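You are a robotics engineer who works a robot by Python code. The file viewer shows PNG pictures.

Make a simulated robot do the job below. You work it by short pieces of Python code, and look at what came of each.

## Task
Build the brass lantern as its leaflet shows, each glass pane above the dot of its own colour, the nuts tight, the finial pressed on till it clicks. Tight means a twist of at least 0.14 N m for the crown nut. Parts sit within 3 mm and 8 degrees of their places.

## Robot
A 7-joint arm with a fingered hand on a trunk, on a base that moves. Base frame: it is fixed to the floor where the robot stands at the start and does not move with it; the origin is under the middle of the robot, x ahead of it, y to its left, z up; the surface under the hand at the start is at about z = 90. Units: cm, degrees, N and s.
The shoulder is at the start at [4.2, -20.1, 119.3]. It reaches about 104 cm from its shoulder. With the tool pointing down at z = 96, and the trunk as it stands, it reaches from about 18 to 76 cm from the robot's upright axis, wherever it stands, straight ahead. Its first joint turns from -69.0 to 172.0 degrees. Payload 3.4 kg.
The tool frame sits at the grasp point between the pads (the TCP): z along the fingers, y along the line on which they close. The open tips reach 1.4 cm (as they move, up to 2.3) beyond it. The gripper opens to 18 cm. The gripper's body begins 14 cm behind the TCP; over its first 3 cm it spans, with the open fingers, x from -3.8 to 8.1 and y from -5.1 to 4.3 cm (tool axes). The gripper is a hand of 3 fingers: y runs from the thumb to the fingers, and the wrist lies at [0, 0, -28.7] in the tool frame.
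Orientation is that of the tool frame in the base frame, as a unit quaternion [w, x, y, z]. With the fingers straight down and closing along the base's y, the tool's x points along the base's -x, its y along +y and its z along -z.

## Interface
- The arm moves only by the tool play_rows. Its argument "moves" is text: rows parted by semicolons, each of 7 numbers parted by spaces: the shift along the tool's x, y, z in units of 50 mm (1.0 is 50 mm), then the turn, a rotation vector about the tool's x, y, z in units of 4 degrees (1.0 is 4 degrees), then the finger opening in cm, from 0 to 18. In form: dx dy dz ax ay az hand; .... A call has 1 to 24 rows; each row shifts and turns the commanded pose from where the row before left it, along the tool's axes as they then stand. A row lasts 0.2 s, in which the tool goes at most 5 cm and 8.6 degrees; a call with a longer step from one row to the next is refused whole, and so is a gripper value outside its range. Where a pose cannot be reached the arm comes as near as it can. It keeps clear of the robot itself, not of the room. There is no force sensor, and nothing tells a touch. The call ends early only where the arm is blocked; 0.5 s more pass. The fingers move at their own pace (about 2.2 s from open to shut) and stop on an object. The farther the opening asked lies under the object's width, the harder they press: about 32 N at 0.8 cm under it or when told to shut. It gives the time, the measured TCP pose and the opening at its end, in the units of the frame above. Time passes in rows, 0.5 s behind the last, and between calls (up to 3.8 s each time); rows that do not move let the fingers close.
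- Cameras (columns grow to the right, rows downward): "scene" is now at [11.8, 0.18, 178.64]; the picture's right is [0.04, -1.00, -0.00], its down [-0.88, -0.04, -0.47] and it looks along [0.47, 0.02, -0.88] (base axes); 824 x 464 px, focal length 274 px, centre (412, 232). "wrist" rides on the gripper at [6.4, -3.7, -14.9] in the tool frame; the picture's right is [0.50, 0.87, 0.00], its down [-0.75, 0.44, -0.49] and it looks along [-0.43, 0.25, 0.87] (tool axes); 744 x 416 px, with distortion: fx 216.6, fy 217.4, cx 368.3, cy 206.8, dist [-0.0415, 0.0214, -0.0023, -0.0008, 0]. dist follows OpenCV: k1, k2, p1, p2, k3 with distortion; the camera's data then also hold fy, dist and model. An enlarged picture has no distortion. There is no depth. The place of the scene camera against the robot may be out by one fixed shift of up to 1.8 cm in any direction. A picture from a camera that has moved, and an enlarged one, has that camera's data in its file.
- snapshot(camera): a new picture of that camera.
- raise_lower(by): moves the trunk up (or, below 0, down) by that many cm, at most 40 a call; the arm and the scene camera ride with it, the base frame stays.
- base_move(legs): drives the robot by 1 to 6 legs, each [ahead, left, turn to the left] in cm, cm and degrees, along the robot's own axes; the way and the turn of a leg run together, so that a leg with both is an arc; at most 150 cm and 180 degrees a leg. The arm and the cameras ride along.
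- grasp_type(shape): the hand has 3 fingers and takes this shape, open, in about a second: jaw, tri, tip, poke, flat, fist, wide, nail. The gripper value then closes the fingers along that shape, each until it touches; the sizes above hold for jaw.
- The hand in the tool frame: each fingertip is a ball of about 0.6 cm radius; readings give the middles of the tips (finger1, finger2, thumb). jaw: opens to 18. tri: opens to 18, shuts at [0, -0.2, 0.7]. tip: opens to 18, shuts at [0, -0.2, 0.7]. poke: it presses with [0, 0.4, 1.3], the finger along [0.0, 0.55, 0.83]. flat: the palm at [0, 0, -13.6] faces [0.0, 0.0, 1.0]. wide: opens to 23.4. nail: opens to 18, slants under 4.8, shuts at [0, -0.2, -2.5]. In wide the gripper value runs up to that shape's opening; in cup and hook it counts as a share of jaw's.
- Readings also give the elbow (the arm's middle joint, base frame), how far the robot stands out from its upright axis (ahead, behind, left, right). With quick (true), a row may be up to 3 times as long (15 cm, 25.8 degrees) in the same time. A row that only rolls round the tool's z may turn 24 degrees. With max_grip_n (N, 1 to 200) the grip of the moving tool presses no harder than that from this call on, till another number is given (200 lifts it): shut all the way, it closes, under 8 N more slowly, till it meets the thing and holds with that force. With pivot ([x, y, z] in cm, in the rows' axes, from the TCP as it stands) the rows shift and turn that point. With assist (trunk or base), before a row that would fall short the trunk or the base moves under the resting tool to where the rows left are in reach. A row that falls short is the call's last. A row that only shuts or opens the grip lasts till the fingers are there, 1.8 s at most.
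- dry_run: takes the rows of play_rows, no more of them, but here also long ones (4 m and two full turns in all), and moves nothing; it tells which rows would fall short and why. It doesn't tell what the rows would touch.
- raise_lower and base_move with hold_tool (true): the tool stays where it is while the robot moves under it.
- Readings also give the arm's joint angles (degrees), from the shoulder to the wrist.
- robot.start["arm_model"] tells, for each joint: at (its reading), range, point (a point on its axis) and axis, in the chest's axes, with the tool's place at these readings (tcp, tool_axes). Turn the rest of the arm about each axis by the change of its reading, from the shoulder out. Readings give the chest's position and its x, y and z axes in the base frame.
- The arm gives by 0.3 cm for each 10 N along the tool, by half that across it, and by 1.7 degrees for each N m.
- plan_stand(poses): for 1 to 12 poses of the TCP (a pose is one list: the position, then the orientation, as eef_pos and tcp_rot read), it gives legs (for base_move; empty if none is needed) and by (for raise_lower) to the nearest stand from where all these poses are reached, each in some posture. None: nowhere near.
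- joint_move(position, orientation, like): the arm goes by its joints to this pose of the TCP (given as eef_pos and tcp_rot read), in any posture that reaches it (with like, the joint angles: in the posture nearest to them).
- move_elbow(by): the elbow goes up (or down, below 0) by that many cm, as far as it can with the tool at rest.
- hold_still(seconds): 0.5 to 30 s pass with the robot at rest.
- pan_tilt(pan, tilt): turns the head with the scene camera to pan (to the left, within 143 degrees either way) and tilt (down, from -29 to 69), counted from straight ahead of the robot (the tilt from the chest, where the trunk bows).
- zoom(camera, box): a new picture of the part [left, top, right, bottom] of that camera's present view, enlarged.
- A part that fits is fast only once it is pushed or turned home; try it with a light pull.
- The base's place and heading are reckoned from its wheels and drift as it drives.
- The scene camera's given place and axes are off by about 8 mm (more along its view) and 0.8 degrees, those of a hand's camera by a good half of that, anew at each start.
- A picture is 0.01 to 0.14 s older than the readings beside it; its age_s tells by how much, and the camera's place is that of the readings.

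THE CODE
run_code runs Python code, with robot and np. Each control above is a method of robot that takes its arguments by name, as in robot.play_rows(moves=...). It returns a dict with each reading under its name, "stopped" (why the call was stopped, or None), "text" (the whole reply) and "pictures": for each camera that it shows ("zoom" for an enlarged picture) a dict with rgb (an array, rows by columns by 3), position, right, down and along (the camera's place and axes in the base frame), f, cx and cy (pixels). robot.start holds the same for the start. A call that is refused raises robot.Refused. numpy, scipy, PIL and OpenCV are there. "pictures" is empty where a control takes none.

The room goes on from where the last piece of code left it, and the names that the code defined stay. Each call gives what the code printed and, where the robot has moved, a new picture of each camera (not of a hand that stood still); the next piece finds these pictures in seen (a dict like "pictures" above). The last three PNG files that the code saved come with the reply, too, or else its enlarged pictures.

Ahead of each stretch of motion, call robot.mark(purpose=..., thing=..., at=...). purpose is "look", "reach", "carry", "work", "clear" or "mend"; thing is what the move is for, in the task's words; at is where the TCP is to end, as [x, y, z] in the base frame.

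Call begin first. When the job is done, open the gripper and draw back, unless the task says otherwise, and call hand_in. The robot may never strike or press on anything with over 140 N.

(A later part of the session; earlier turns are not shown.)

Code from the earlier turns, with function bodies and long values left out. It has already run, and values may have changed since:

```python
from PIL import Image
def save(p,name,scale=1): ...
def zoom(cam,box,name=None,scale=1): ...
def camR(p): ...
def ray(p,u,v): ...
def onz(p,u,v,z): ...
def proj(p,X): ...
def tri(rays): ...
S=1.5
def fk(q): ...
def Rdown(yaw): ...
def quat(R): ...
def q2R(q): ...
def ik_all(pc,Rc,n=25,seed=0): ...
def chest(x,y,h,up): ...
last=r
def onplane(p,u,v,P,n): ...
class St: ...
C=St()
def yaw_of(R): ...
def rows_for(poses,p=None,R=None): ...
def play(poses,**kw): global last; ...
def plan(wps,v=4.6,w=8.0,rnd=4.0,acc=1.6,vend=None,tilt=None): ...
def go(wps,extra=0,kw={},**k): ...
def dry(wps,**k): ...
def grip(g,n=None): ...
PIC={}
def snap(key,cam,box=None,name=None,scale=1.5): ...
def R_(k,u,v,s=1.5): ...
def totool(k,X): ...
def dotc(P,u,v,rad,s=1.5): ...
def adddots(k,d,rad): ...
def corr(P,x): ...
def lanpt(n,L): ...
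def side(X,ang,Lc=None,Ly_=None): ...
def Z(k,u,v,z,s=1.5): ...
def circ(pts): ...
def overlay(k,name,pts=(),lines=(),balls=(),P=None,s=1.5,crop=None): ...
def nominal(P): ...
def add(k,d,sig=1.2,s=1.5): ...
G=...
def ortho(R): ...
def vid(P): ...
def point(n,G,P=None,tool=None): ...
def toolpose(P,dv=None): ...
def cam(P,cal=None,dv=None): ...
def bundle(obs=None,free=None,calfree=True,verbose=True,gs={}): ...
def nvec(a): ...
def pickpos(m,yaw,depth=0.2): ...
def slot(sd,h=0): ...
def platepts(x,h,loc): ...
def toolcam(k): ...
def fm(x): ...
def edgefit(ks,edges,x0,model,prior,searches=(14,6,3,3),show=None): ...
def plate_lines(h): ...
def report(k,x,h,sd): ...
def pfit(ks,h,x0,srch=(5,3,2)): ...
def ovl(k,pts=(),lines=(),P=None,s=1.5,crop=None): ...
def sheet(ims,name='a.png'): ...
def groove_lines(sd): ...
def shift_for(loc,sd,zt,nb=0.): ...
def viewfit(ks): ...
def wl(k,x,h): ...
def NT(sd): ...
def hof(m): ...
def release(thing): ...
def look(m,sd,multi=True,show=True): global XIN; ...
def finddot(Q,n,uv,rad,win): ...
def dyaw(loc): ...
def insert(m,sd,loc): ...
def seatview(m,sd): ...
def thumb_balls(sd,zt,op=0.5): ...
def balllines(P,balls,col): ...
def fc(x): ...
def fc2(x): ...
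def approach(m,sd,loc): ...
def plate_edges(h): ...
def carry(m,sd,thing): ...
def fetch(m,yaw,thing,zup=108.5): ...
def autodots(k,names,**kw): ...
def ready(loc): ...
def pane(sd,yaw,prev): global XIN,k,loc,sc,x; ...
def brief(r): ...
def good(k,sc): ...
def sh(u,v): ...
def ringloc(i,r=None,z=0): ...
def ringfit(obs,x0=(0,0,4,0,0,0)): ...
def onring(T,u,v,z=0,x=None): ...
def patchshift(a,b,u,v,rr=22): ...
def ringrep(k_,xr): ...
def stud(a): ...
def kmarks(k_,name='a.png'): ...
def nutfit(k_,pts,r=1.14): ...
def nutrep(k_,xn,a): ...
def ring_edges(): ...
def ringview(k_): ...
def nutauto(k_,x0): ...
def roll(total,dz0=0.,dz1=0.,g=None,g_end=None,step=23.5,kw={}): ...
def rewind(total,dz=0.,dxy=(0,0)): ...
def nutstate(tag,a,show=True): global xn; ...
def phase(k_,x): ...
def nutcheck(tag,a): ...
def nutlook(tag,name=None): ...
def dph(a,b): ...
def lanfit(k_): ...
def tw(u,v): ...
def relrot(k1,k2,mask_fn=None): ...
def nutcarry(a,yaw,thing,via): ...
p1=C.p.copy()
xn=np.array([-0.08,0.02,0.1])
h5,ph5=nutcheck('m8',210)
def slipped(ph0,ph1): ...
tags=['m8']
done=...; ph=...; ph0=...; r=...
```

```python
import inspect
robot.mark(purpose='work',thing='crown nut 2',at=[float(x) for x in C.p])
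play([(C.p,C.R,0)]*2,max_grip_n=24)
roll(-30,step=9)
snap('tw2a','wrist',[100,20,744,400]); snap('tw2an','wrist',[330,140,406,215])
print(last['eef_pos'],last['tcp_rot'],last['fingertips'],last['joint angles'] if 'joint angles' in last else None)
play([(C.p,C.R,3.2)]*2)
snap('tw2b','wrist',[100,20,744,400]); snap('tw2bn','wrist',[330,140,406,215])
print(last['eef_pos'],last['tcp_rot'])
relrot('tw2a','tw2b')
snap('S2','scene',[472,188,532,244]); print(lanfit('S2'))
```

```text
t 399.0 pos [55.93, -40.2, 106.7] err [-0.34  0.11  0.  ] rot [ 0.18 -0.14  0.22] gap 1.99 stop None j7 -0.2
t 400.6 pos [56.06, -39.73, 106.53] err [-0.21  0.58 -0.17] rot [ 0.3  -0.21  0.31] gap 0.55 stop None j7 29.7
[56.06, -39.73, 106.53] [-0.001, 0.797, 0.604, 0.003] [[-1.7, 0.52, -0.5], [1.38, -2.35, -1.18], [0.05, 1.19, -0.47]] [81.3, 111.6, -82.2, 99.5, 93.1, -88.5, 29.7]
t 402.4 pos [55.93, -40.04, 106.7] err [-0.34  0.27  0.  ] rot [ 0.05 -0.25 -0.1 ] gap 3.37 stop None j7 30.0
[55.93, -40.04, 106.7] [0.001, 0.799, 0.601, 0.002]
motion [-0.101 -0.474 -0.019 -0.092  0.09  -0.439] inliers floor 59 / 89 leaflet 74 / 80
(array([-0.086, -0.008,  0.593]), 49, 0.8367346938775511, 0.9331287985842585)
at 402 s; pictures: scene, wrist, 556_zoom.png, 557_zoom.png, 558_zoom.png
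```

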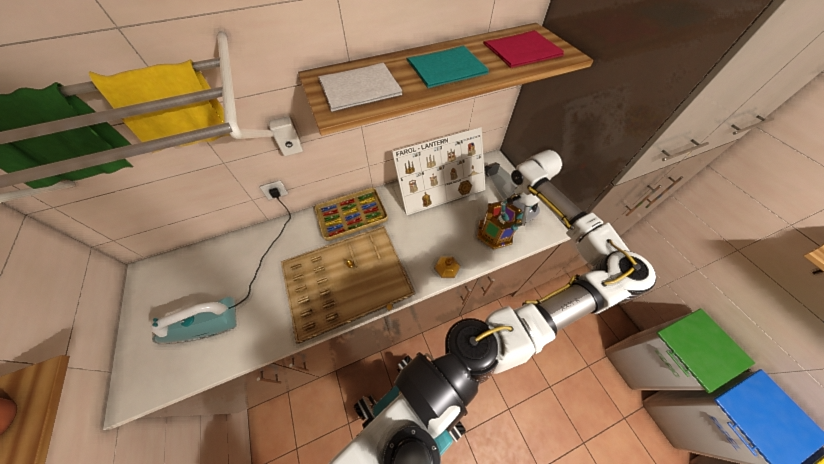

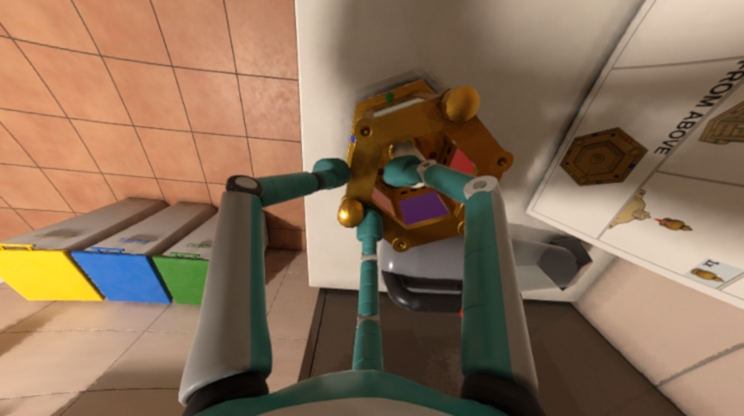

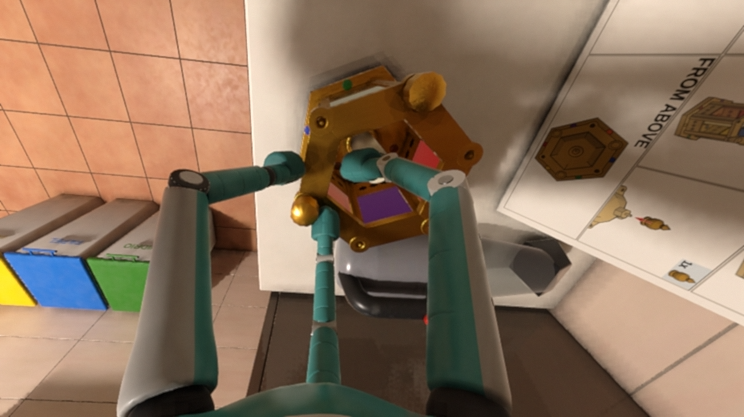

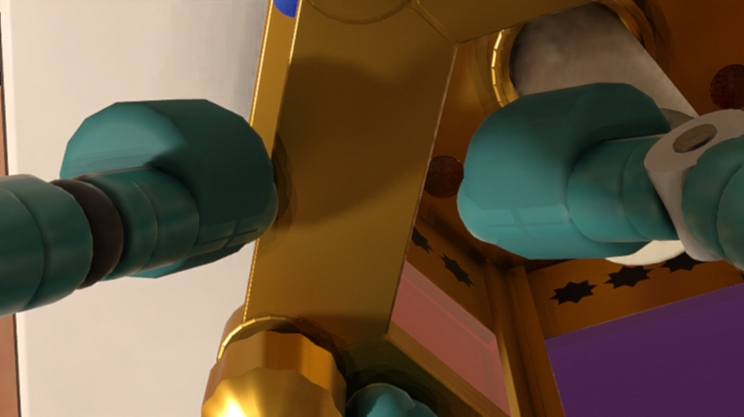

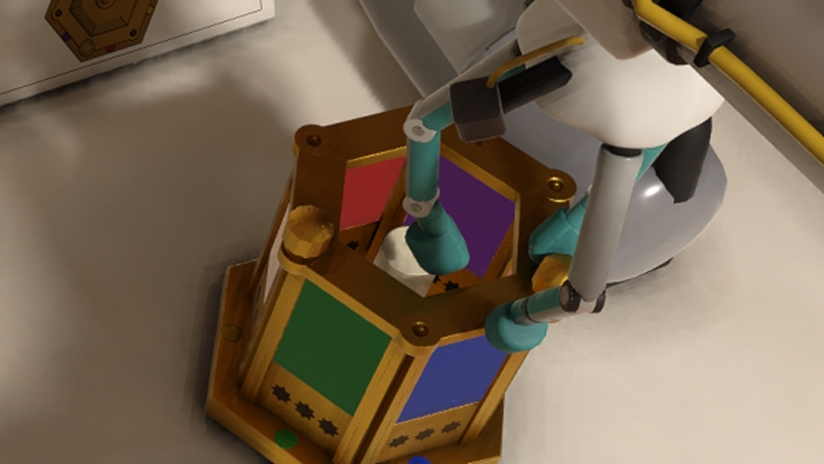

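```python
print([k for k in PIC if PIC[k]['cam']=='scene'][-25:])
print(last['text'])
im1=ovl('S2',lines=[(np.array(l),(0,255,0)) for l in ring_edges()],pts=[stud(90),stud(210),stud(330)],s=1.2)
sheet([im1],'/tmp/w/a.png')
sheet([ovl('tw2a',s=1.0),ovl('tw2an',s=1.0)],'/tmp/w/b.png')
sheet([ovl('m110r',s=1.0),ovl('m110s',s=0.9)],'/tmp/w/c.png')
```

```text
['n2is', 'n2js', 'n2k0s', 'n2k1s', 'n2k2s', 'n2ls', 'n2m0s', 'S9', 'n2ns', 'n2os', 'S10', 'lost_s', 'n1s', 'm1s', 'm2s', 'm3s', 'm4s', 'm5s', 'm6s', 'm7s', 'm8s', 'm9s', 'm10s', 'm110s', 'S2']
time: 402.4
eef_pos: [55.93, -40.04, 106.7]
tcp_rot: [0.001, 0.799, 0.601, 0.002]
finger_gap: 3.37
shape: jaw
fingertips: [[1.86, 1.15, 0.65], [-2.15, 1.43, 0.68], [0.02, -2.23, 0.75]]
joint angles: [81.2, 111.8, -82.0, 99.6, 92.9, -88.7, 30.0]
elbow: [18.31, -38.33, 136.64]
joints allow a turn about the tool's z of: [140.0, -200.0]
trunk travel left (down, up): [-44.6, 9.7]
robot x, y, heading: [1.93, 16.81, 25.6]
stands out: [30.9, 28.5, 25.8, 82.3]
chest position: [2.26, 16.04, 134.14]
chest axes: [[0.8996, 0.4367, -0.0054], [-0.4367, 0.8996, 0.0071], [0.008, -0.004, 1.0]]
head pan, tilt: [-40.0, 58.0]
Traceback (most recent call last):
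  File "code103", line 3, in <module>
    im1=ovl('S2',lines=[(np.array(l),(0,255,0)) for l in ring_edges()],pts=[stud(90),stud(210),stud(330)],s=1.2)
                         ~~~~~~~~^^^
ValueError: setting an array element with a sequence. The requested array has an inhomogeneous shape after 1 dimensions. The detected shape was (5,) + inhomogeneous part.
at 402 s; pictures: none, as the robot has not moved
```

```python
def ringl(col=(0,255,0)): return [(np.array([e[0],e[1]]),col) for e in ring_edges()]
im1=ovl('S2',lines=ringl(),pts=[stud(90),stud(210),stud(330)],s=1.2)
sheet([im1],'a.png')
sheet([ovl('tw2a',s=1.0,lines=ringl()),ovl('tw2an',s=1.0)],'b.png')
sheet([ovl('m110r',s=1.0,lines=ringl()),ovl('m110s',s=0.9,lines=ringl())],'c.png')
```

```text
at 402 s; pictures: a.png, b.png, c.png
```

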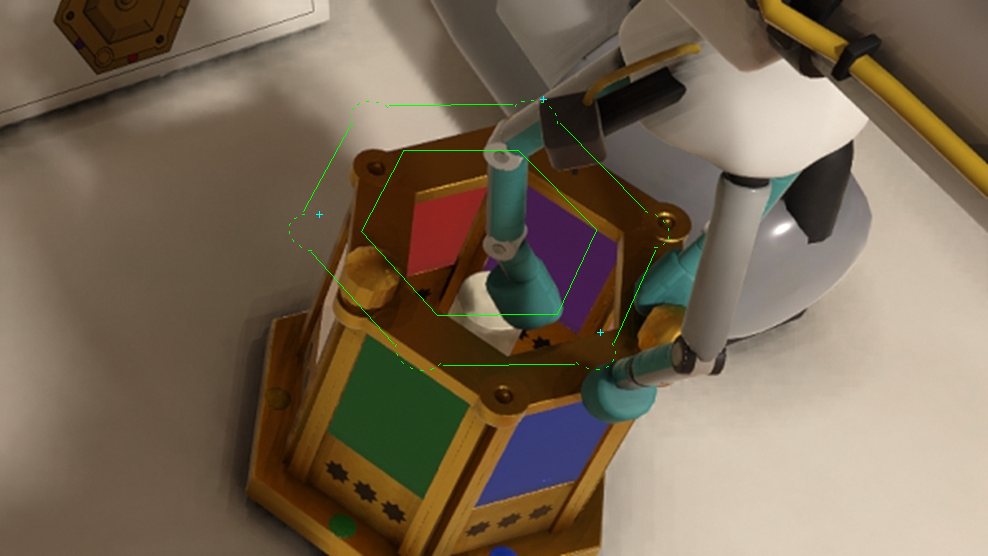

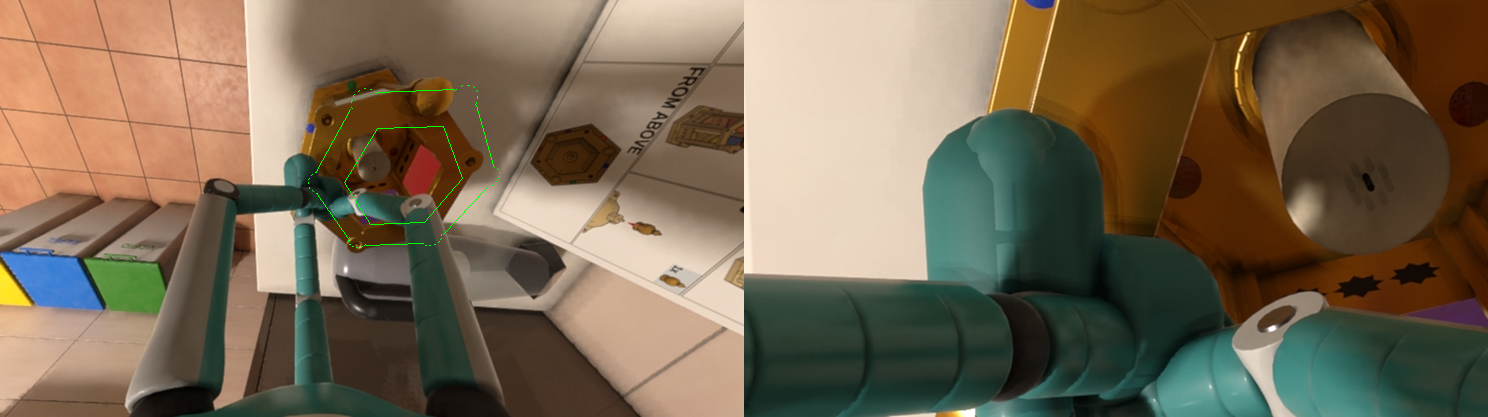

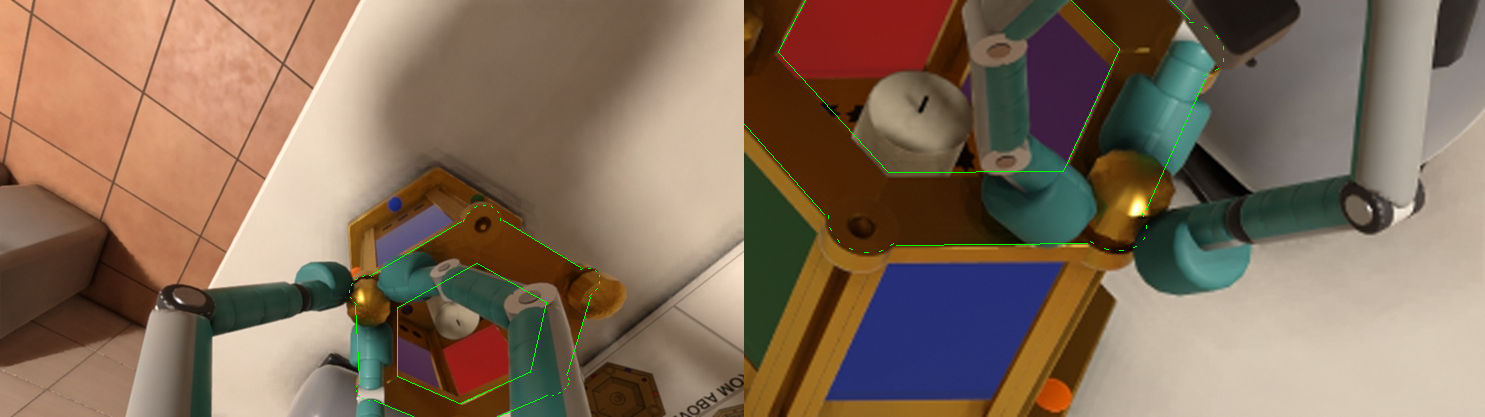

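```python
Q=cam('S2'); zt=G['z']+G['H']+0.9
f_=S/1.2
pts={150:(503,395),30:(376,167),270:(665,222)}
W={a:onz(Q,u*f_,v*f_,zt) for a,(u,v) in pts.items()}
for a in W: print(a,W[a],point('K:%d'%a,G))
c=np.mean([W[a] for a in W],0); print(c,[ (np.degrees(np.arctan2(*(W[a]-c)[[1,0]]))-a+180)%360-180 for a in W],[np.linalg.norm(W[a]-c) for a in W])
```

```text
150 [ 44.35  -41.3   104.916] [ 57.654 -33.583 104.914]
30 [ 60.768 -41.23  104.916] [ 69.072 -36.419 104.914]
270 [ 52.714 -56.165 104.916] [ 60.908 -44.889 104.914]
[ 52.611 -46.231 104.916] [np.float64(-0.8347731442304678), np.float64(1.5147911711100903), np.float64(0.5965111185334422)] [np.float64(9.620887831444499), np.float64(9.568910803995871), np.float64(9.933708095851031)]
at 402 s; pictures: none, as the robot has not moved
```

```python
f_=1/1.2
W={a:onz(Q,u*f_,v*f_,zt) for a,(u,v) in pts.items()}
for a in W: print(a,W[a],point('K:%d'%a,G))
c=np.mean([W[a] for a in W],0); ys=[ (np.degrees(np.arctan2(*(W[a]-c)[[1,0]]))-a+180)%360-180 for a in W]; print(c,ys,[np.linalg.norm(W[a]-c) for a in W])
G_old=dict(G)
G['x'],G['y'],G['yaw']=c[0],c[1],float(np.mean(ys))
o=lanfit('S2'); print(o)
G['x']+=o[0][0]+0.05; G['y']+=o[0][1]-0.07; G['yaw']+=o[0][2]-0.2
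print(G['x'],G['y'],G['yaw'], G_old['x'],G_old['y'],G_old['yaw'])
snap('w2r','wrist',[260,40,560,280])
print(lanfit('w2r'))
sheet([ovl('S2',lines=ringl(),pts=[stud(90),stud(210),stud(330)],s=1.2)],'a.png')
sheet([ovl('w2r',lines=ringl(),pts=[stud(90),stud(210),stud(330)],s=1.5)],'b.png')
snap('S2w','scene',[455,175,555,260]); sheet([ovl('S2w',s=1.5)],'c.png')
```

```text
150 [ 54.893 -35.889 104.916] [ 57.654 -33.583 104.914]
30 [ 66.668 -35.534 104.916] [ 69.072 -36.419 104.914]
270 [ 61.067 -45.847 104.916] [ 60.908 -44.889 104.914]
[ 60.876 -39.09  104.916] [np.float64(1.8568997201992943), np.float64(1.5477819516090108), np.float64(1.6206873072418375)] [np.float64(6.785556369864899), np.float64(6.796662248573913), np.float64(6.759361311603283)]
(array([-0.059, -0.05 ,  0.162]), 133, 0.9699248120300752, 0.5027044166153611)
60.86732397436461 -39.20956098175347 1.6372168224833805 62.54493348075821 -38.29692560945159 -13.945606134089193
(array([-0.064,  0.153,  0.316]), 118, 0.9491525423728814, 0.5025005578167312)
at 402 s; pictures: a.png, b.png, c.png
```

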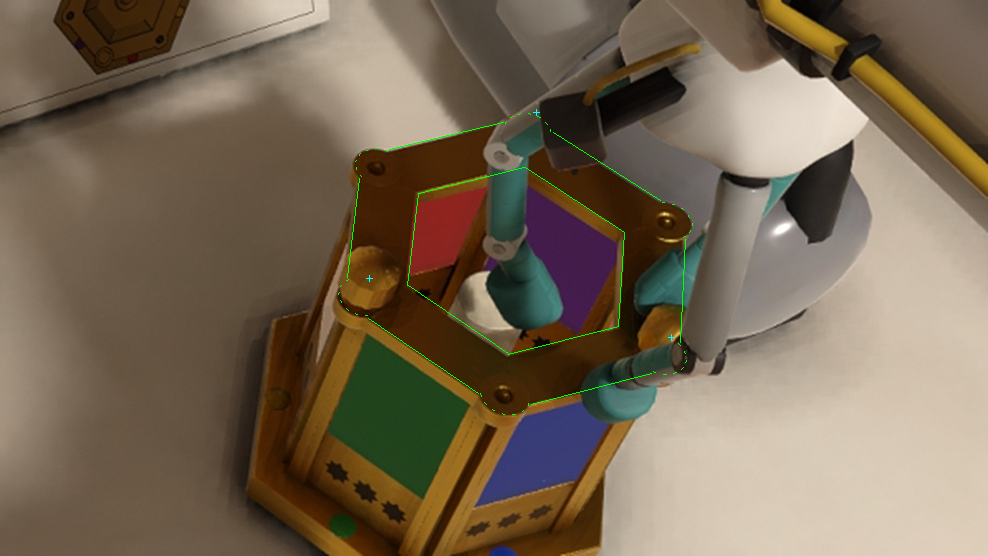

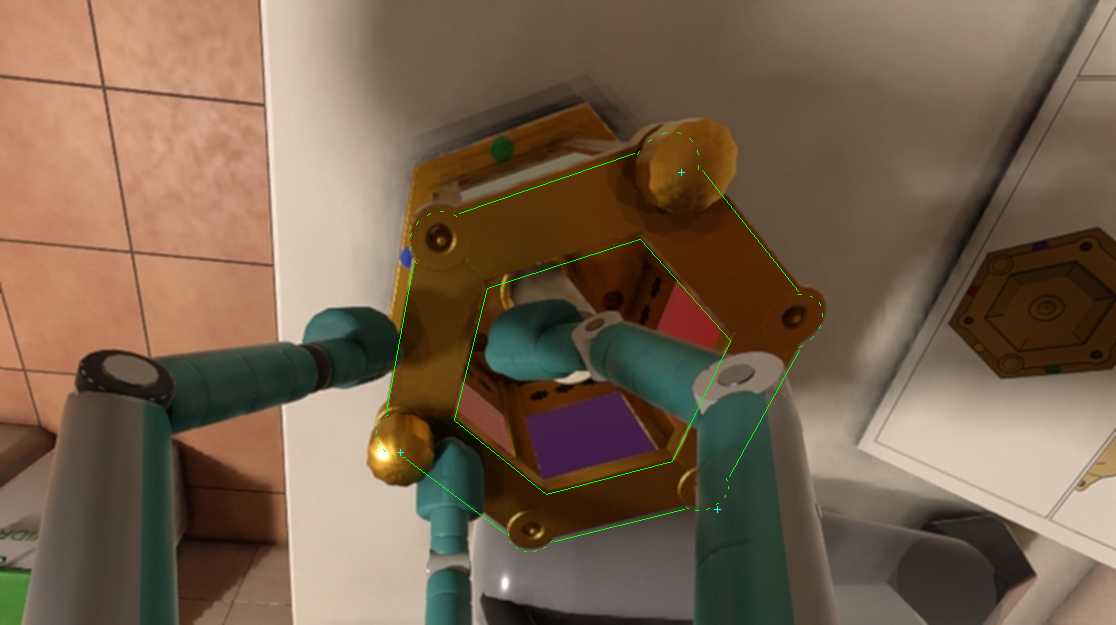

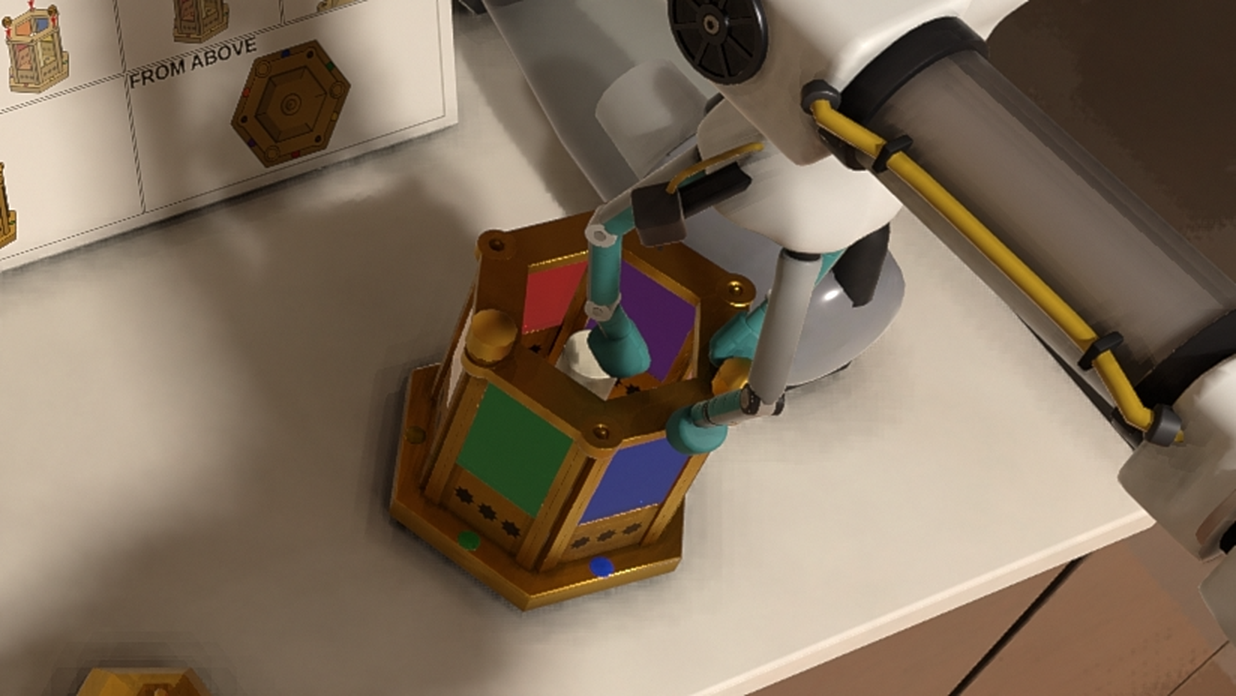

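```python
ks=list(PIC.keys()); i0=ks.index('n2is')
seen_t=set()
for k in ks[i0-3:]:
    r=PIC[k]['read']; t=r['time']
    if t in seen_t and not k.startswith('tw'): continue
    seen_t.add(t); F=np.array(r['fingertips']); 
    print(k,t,'gap',r['finger_gap'],'ang',np.round(np.degrees(np.arctan2(F[:,1],F[:,0])),1),'r',np.round(np.hypot(F[:,0],F[:,1]),2),'z',F[:,2],'pos-cmd',np.round(np.array(r['eef_pos'])-PIC[k]['cmd'][0],2),'cmdyaw %.1f'%yaw_of(PIC[k]['cmd'][1]),'lag %.2f'%((yaw_of(PIC[k]['Rt'])-yaw_of(PIC[k]['cmd'][1])+180)%360-180))
```

```text
n2hs 311.0 gap 1.85 ang [ 28.5 146.8 -91.1] r [1.45 1.39 1.54] z [0.77 0.71 0.65] pos-cmd [-0.31  0.13  0.1 ] cmdyaw -172.0 lag 0.03
n2ia 315.0 gap 2.13 ang [ 29.1 150.8 -91.3] r [1.5  1.35 1.35] z [0.59 0.71 0.55] pos-cmd [-0.17  0.16 -0.08] cmdyaw -138.0 lag -0.16
n2ja 322.3 gap 1.86 ang [ 28.5 145.8 -93.2] r [1.45 1.48 1.41] z [0.68 0.63 0.7 ] pos-cmd [-0.29  0.24  0.06] cmdyaw -172.0 lag -0.13
n2k0a 324.8 gap 1.96 ang [ 28.5 146.9 -88.4] r [1.45 1.37 1.42] z [0.68 0.7  0.61] pos-cmd [-0.    0.22  0.09] cmdyaw 79.3 lag -0.08
n2k1a 326.8 gap 2.04 ang [ 33.7 153.3 -88.4] r [1.48 1.47 1.42] z [0.56 0.7  0.61] pos-cmd [-0.28  0.15 -0.02] cmdyaw -29.4 lag -0.09
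n2k2a 328.5 gap 2.0 ang [ 29.2 149.5 -88.4] r [1.48 1.44 1.42] z [0.72 0.7  0.61] pos-cmd [-0.27  0.19 -0.04] cmdyaw -138.1 lag -0.16
n2la 335.3 gap 1.83 ang [ 25.5 151.8 -90.4] r [1.48 1.52 1.47] z [0.75 0.73 0.66] pos-cmd [-0.15  0.23 -0.1 ] cmdyaw -172.1 lag 0.13
n2m0a 337.8 gap 1.85 ang [ 12.5 144.2 -90.4] r [1.38 1.37 1.47] z [0.75 0.67 0.66] pos-cmd [-0.26  0.2  -0.09] cmdyaw 24.9 lag 0.01
tw1 337.8 gap 1.85 ang [ 12.5 144.2 -90.4] r [1.38 1.37 1.47] z [0.75 0.67 0.66] pos-cmd [-0.26  0.2  -0.09] cmdyaw 24.9 lag 0.01
tw1f 337.8 gap 1.85 ang [ 12.5 144.2 -90.4] r [1.38 1.37 1.47] z [0.75 0.67 0.66] pos-cmd [-0.26  0.2  -0.09] cmdyaw 24.9 lag 0.01
n2na 340.2 gap 1.79 ang [  5.2 142.5 -90.5] r [0.88 1.79 1.17] z [0.63 0.67 0.49] pos-cmd [-0.17  0.51 -0.14] cmdyaw -20.1 lag 0.06
tw2f 340.2 gap 1.79 ang [  5.2 142.5 -90.5] r [0.88 1.79 1.17] z [0.63 0.67 0.49] pos-cmd [-0.17  0.51 -0.14] cmdyaw -20.1 lag 0.06
tw2 340.2 gap 1.79 ang [  5.2 142.5 -90.5] r [0.88 1.79 1.17] z [0.63 0.67 0.49] pos-cmd [-0.17  0.51 -0.14] cmdyaw -20.1 lag 0.06
n2oa 341.6 gap 3.15 ang [ 30.7 147.4 -89.7] r [2.27 2.23 2.17] z [0.7  0.82 0.74] pos-cmd [-0.26  0.17  0.01] cmdyaw -20.1 lag -0.26
tw3 341.6 gap 3.15 ang [ 30.7 147.4 -89.7] r [2.27 2.23 2.17] z [0.7  0.82 0.74] pos-cmd [-0.26  0.17  0.01] cmdyaw -20.1 lag -0.26
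n1p 354.3 gap 3.91 ang [ 30.4 151.8 -88.9] r [2.55 2.5  2.53] z [0.76 0.69 0.7 ] pos-cmd [0.  0.2 0.2] cmdyaw 120.0 lag 0.02
n1q 355.8 gap 1.68 ang [ 32.9 146.9 -89.1] r [1.58 1.45 1.33] z [0.71 0.74 0.69] pos-cmd [0.01 0.2  0.18] cmdyaw 120.0 lag -0.09
lost_w 350.6 gap 0.0 ang [ 36.6 156.2 -80. ] r [0.49 0.47 0.35] z [0.71 0.77 0.67] pos-cmd [-0.06  0.22  0.15] cmdyaw 120.0 lag -0.09
n1r 352.6 gap 4.36 ang [ 29.2 149.7 -89.4] r [2.85 2.92 2.91] z [0.7  0.73 0.75] pos-cmd [-0.12 -0.02  0.23] cmdyaw 120.0 lag 0.02
m1a 362.8 gap 1.82 ang [ 32.9 148.5 -89.1] r [1.58 1.45 1.33] z [0.71 0.62 0.69] pos-cmd [-0.27 -0.05 -0.2 ] cmdyaw 177.0 lag -0.40
m2a 363.8 gap 1.82 ang [ 32.9 148.5 -89.1] r [1.58 1.45 1.33] z [0.71 0.62 0.69] pos-cmd [-0.27  0.21  0.  ] cmdyaw 177.0 lag -0.40
m3a 365.4 gap 1.81 ang [ 32.9 148.8 -93. ] r [1.58 1.39 1.54] z [0.71 0.58 0.69] pos-cmd [-0.29  0.19  0.25] cmdyaw 177.0 lag 0.08
m4a 369.3 gap 1.88 ang [ 32.9 145.9 -90. ] r [1.58 1.39 1.31] z [0.71 0.61 0.68] pos-cmd [-0.32  0.2   0.07] cmdyaw -149.0 lag -0.18
m5a 375.4 gap 1.91 ang [ 30.5 150.  -88.8] r [1.5  1.34 1.48] z [0.66 0.74 0.6 ] pos-cmd [-0.3   0.18 -0.1 ] cmdyaw 177.0 lag -0.40
m6a 379.4 gap 2.02 ang [ 30.5 150.  -88.8] r [1.5  1.34 1.48] z [0.66 0.74 0.6 ] pos-cmd [-0.3   0.2  -0.06] cmdyaw -149.0 lag 0.18
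m7a 384.2 gap 3.23 ang [ 30.6 151.1 -88.3] r [2.22 2.19 2.37] z [0.7  0.65 0.65] pos-cmd [-0.35  0.17 -0.03] cmdyaw 177.0 lag -0.08
m8a 385.4 gap 1.76 ang [ 29.  147.3 -87.9] r [1.46 1.39 1.38] z [0.72 0.67 0.71] pos-cmd [-0.3   0.19 -0.05] cmdyaw 177.0 lag -0.24
m9a 389.4 gap 1.84 ang [ 30.6 150.  -87.9] r [1.51 1.56 1.38] z [0.71 0.71 0.71] pos-cmd [-0.21  0.2   0.06] cmdyaw -149.0 lag -0.08
m10a 395.9 gap 1.95 ang [ 27.1 146.3 -90.4] r [1.58 1.44 1.42] z [0.56 0.71 0.61] pos-cmd [-0.32  0.17 -0.01] cmdyaw 177.0 lag -0.16
m110a 398.3 gap 1.99 ang [ 17.8 141.9 -90.4] r [1.47 1.47 1.42] z [0.66 0.59 0.61] pos-cmd [-0.38  0.17  0.01] cmdyaw 14.0 lag 0.06
tw2a 400.6 gap 0.55 ang [163.  -59.6  87.6] r [1.78 2.73 1.19] z [-0.5  -1.18 -0.47] pos-cmd [-0.21  0.58 -0.17] cmdyaw -16.0 lag 0.31
tw2an 400.6 gap 0.55 ang [163.  -59.6  87.6] r [1.78 2.73 1.19] z [-0.5  -1.18 -0.47] pos-cmd [-0.21  0.58 -0.17] cmdyaw -16.0 lag 0.31
tw2b 402.4 gap 3.37 ang [ 31.7 146.4 -89.5] r [2.19 2.58 2.23] z [0.65 0.68 0.75] pos-cmd [-0.34  0.27  0.  ] cmdyaw -16.0 lag -0.10
tw2bn 402.4 gap 3.37 ang [ 31.7 146.4 -89.5] r [2.19 2.58 2.23] z [0.65 0.68 0.75] pos-cmd [-0.34  0.27  0.  ] cmdyaw -16.0 lag -0.10
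at 402 s; pictures: none, as the robot has not moved
```

```python
K=stud(210); T=np.array([K[0]+0.22,K[1]-0.1,106.72]); print(K,T)
robot.mark(purpose='mend',thing='crown nut 2',at=[float(x) for x in T])
p0=C.p.copy()
go([(p0+[0,0,2.9],-16,3.4),(T+[0,0,2.9],-26,3.6),(T,-27,3.6)],rnd=[0.9,0.9],v=2.0,acc=0.9,vend=0.5)
xn=np.array([-0.04,0.1,0.2]); nutlook('q1'); nutstate('q1',210,True)
```

```text
[ 55.084 -42.772 106.136] [ 55.304 -42.872 106.72 ]
t 404.5 pos [54.99, -42.71, 106.67] err [-0.31  0.16 -0.05] rot [ 0.12 -0.2  -0.07] gap 3.58 stop None j7 37.0
q1 view [-0.006 -0.014 -0.014  0.086 -0.035  0.011] 122 0.95 | nut in tool [-0.097  0.189  0.094] 32 0.72
   band top over ring 1.633 (on axis 1.961) xy off [ 0.077 -0.149] tool axis off [-0.045  0.026] true-cmd [-0.267  0.123 -0.076] yaw lag -0.07
at 404 s; pictures: scene, wrist, a.png
```

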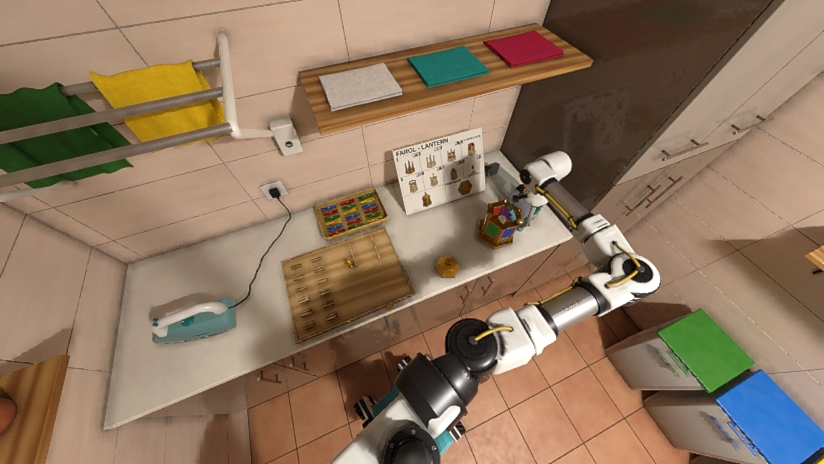

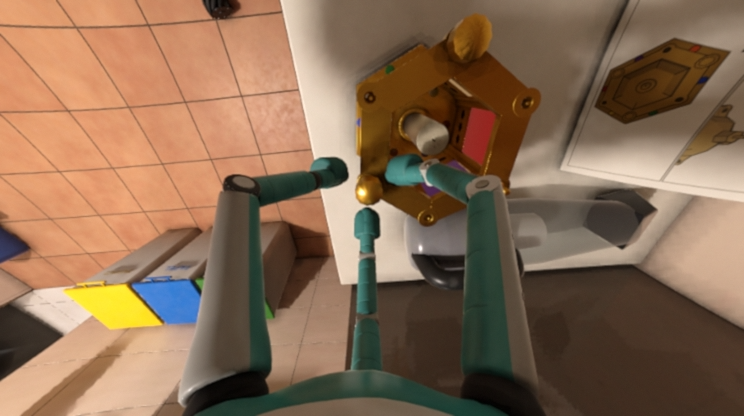

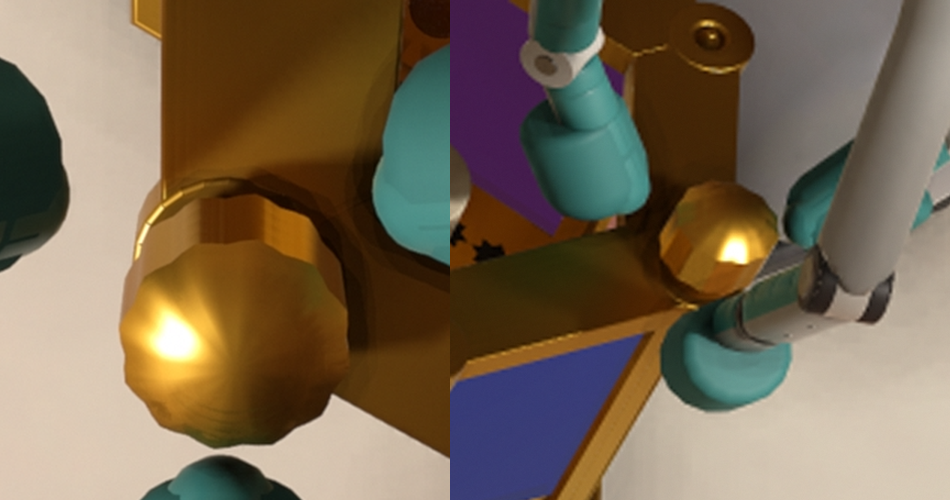

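```python
robot.mark(purpose='work',thing='crown nut 2',at=[float(x) for x in C.p])
def fing():
    F=np.array(last['fingertips']); t=(F[0,:2]@[-0.5,0.866]+F[1,:2]@[-0.5,-0.866])/2
    print('   gap',last['finger_gap'],'ang',np.round(np.degrees(np.arctan2(F[:,1],F[:,0])),1),'r',np.round(np.hypot(F[:,0],F[:,1]),2),'tang %.2f'%t)
def tw(tag):
    snap(tag,'wrist',[100,20,744,400]); nutlook(tag); fing()
grip(0,20); tw('q2'); nutstate('q2',210,False); print(phase('q2a',xn))
roll(-12,step=6); tw('q3'); nutstate('q3',210,False); print(phase('q3a',xn))
sheet([ovl('q2a',s=1.0),ovl('q3a',s=1.0)],'a.png')
```

```text
t 406.1 pos [54.98, -42.67, 106.64] err [-0.32  0.2  -0.08] rot [ 0.16 -0.04 -0.33] gap 1.79 stop None j7 37.3
   gap 1.79 ang [ 22.6 152.9 -88.2] r [1.43 1.52 1.26] tang -0.05
q2 view [-0.021 -0.104 -0.019  0.953  0.045 -0.017] 124 0.92 | nut in tool [-0.142  0.221  0.073] 32 0.69
   band top over ring 1.654 (on axis 2.108) xy off [ 0.084 -0.202] tool axis off [-0.048  0.037] true-cmd [-0.268  0.124 -0.072] yaw lag -0.31
(np.float32(0.725), np.float64(10.5), 1.16, 0, 0)
t 407.3 pos [55.0, -42.68, 106.62] err [-0.3   0.19 -0.1 ] rot [ 0.2  -0.16 -0.18] gap 1.83 stop None j7 49.1
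   gap 1.83 ang [ 26.7 141.4 -92.4] r [1.42 1.52 1.18] tang -0.15
q3 view [-0.004  0.012  0.051  0.043  0.01  -0.215] 129 0.95 | nut in tool [-0.111  0.195  0.063] 32 0.69
   band top over ring 1.670 (on axis 1.935) xy off [ 0.063 -0.136] tool axis off [-0.017  0.075] true-cmd [-0.239  0.173 -0.07 ] yaw lag -0.28
(np.float32(0.683), np.float64(28.5), 1.16, 0, 0)
at 407 s; pictures: scene, wrist, a.png
```

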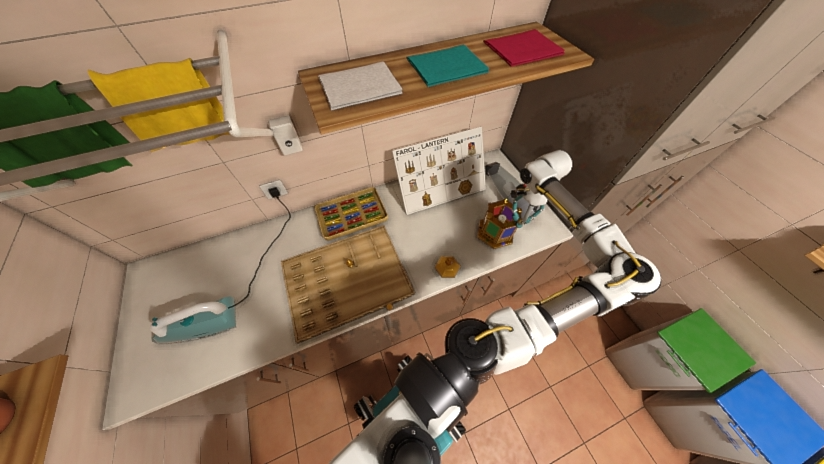

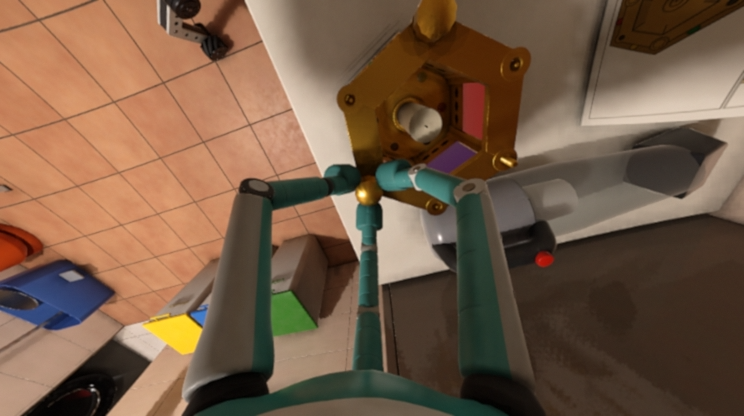

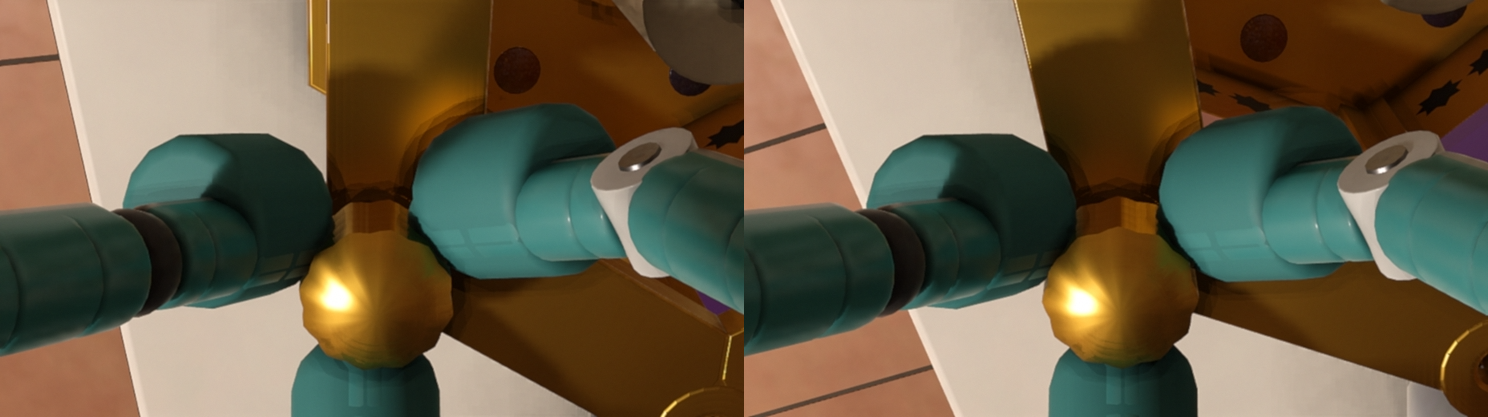

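```python
play([(C.p,C.R,3.4)]*2); tw('q4')
print(relrot('q3','q4'))
nutstate('q4',210,False); print(phase('q4a',xn))
snap('S3','scene',[472,188,532,244]); print(lanfit('S3'))
```

```text
t 408.7 pos [55.04, -42.67, 106.66] err [-0.26  0.2  -0.06] rot [ 0.2  -0.16 -0.33] gap 3.27 stop None j7 49.2
   gap 3.27 ang [ 29.  148.3 -90.7] r [2.29 2.4  2.34] tang -0.05
motion [ 0.028  0.001  0.042  0.031  0.001 -0.072] inliers floor 78 / 109 leaflet 9 / 9
[ 0.028  0.001  0.042  0.031  0.001 -0.072]
q4 view [-0.007  0.024  0.035  0.044  0.006 -0.289] 128 0.92 | nut in tool [-0.131  0.159  0.043] 32 0.66
   band top over ring 1.713 (on axis 1.922) xy off [ 0.056 -0.109] tool axis off [0.018 0.096] true-cmd [-0.204  0.193 -0.047] yaw lag -0.47
(np.float32(0.714), np.float64(29.0), 1.145, 0, 0)
(array([-0.029,  0.041,  0.183]), 133, 0.9699248120300752, 0.4826214621455098)
at 409 s; pictures: scene, wrist, 581_zoom.png, 582_zoom.png, 583_zoom.png
```

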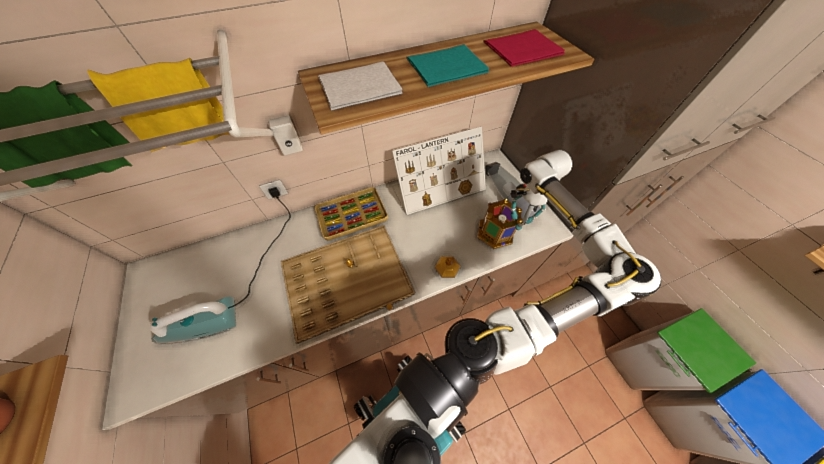

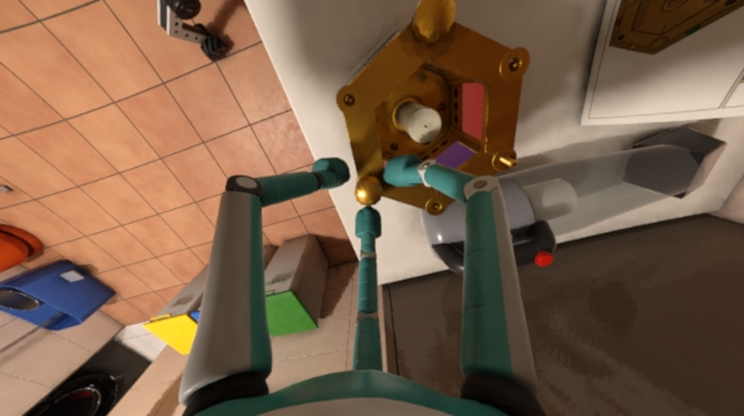

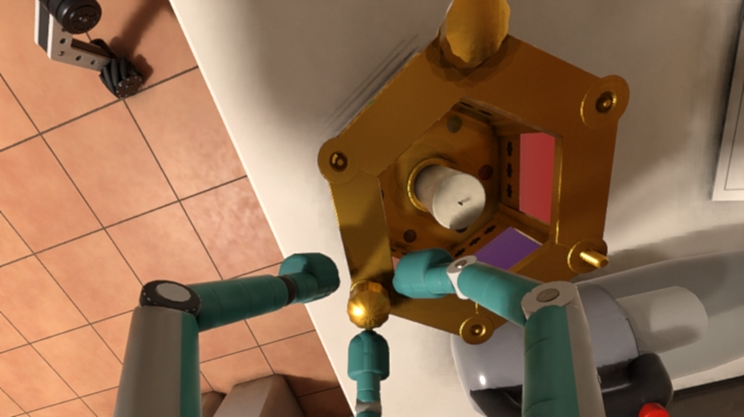

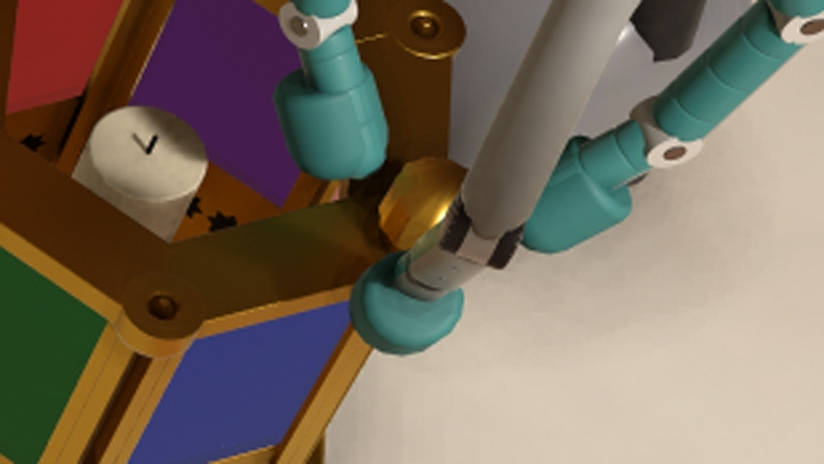

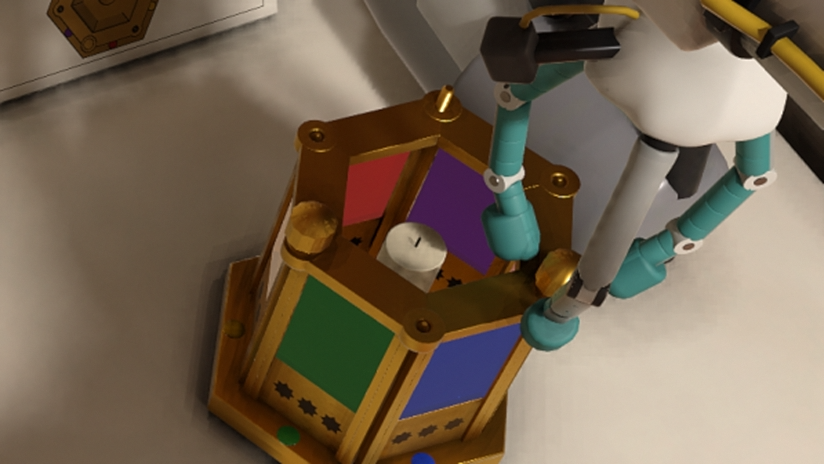

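```python
def crop(k,box,s):
    im=Image.fromarray(np.asarray(PIC[k]['rgb']).astype(np.uint8)).crop(box); return im.resize((int(im.width*s),int(im.height*s)),Image.LANCZOS)
sheet([crop(k,(270,170,480,400),1.8) for k in ['q1a','q2a','q3a','q4a']],'a.png')
sheet([crop(k,(270,170,480,400),1.8) for k in ['n2la','n2m0a','n2na','n2oa']],'b.png')
sheet([crop(k,(270,170,480,400),1.8) for k in ['m9a','m10a','m110a']],'c.png')
print([ (k,PIC[k].get('age_s')) for k in ['q3','q3a','q3r','q4']])
r_=robot.snapshot(camera='wrist'); print({k:v for k,v in r_.items() if k not in('pictures',)})
```

```text
[('q3', 0.108), ('q3a', 0.108), ('q3r', 0.108), ('q4', 0.082)]
{'stopped': None, 'text': 'taken', 'taken': ''}
at 409 s; pictures: a.png, b.png, c.png
```

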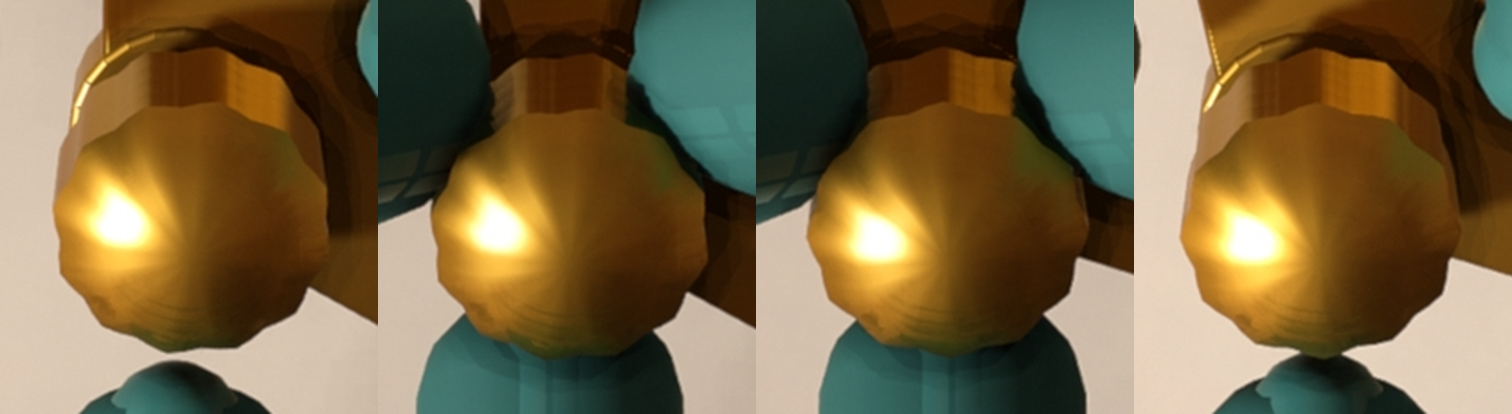

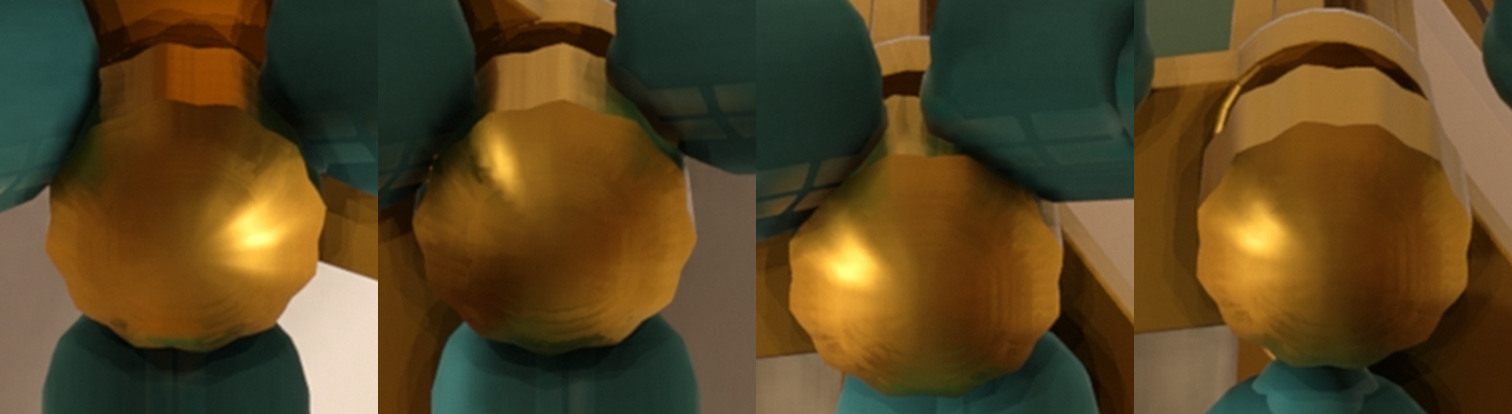

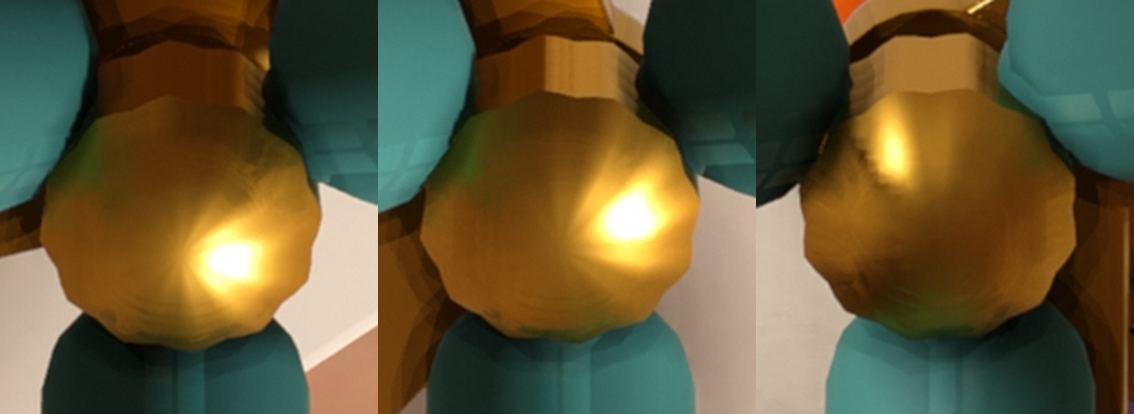

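```python
for k in ['n2la','n2m0a','n2na','n2oa','m110a','q2a','q3a','q4a']:
    r=PIC[k]['read']; kk=[x for x in r if 'joint' in x and 'angle' in x][0]; print(k,r[kk],'cmd yaw %.1f'%yaw_of(PIC[k]['cmd'][1]),r['eef_pos'])
print(relrot('tw2f','tw3'))
sheet([crop(k,(0,220,744,416),1.0) for k in ['m10r','m110r']],'a.png')
sheet([crop(k,(0,220,744,416),1.0) for k in ['q2r','q3r']],'b.png')
sheet([crop(k,(0,220,744,416),1.0) for k in ['n2m0r','n2nr']],'c.png')
am=robot.start['arm_model']; print(type(am), am.keys() if hasattr(am,'keys') else am)
```

```text
n2la [75.7, 98.9, -75.4, 96.4, 92.0, -89.8, -164.2] cmd yaw -172.1 [64.03, -31.4, 106.55]
n2m0a [74.4, 99.0, -74.7, 96.7, 91.9, -89.3, -0.9] cmd yaw 24.9 [63.92, -31.43, 106.52]
n2na [75.1, 98.9, -75.1, 96.9, 91.9, -89.3, 44.2] cmd yaw -20.1 [64.01, -31.12, 106.47]
n2oa [75.2, 99.0, -75.0, 96.7, 91.9, -89.6, 44.1] cmd yaw -20.1 [63.92, -31.46, 106.62]
m110a [81.2, 111.8, -82.0, 99.6, 92.9, -88.7, -0.2] cmd yaw 14.0 [55.89, -40.14, 106.71]
q2a [79.9, 113.0, -81.8, 96.9, 93.7, -88.0, 37.3] cmd yaw -27.0 [54.98, -42.67, 106.64]
q3a [79.5, 113.0, -81.1, 96.9, 93.8, -88.2, 49.1] cmd yaw -39.0 [55.0, -42.68, 106.62]
q4a [79.6, 113.0, -81.0, 96.9, 93.8, -88.3, 49.2] cmd yaw -39.0 [55.04, -42.67, 106.66]
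Traceback (most recent call last):
  File "code113", line 3, in <module>
    print(relrot('tw2f','tw3'))
          ~~~~~~^^^^^^^^^^^^^^
  File "code89", line 8, in relrot
    p0=cv2.goodFeaturesToTrack(A,500,0.01,7); p1,st,_=cv2.calcOpticalFlowPyrLK(A,B,p0,None,winSize=(15,15),maxLevel=2); pb,st2,_=cv2.calcOpticalFlowPyrLK(B,A,p1,None,winSize=(15,15),maxLevel=2)
                                                      ~~~~~~~~~~~~~~~~~~~~~~~~^^^^^^^^^^^^^^^^^^^^^^^^^^^^^^^^^^^^^^^^
cv2.error: OpenCV(4.12.0) /io/opencv/modules/video/src/lkpyramid.cpp:1415: error: (-215:Assertion failed) prevPyr[level * lvlStep1].size() == nextPyr[level * lvlStep2].size() in function 'calc'
at 409 s; pictures: none, as the robot has not moved
```

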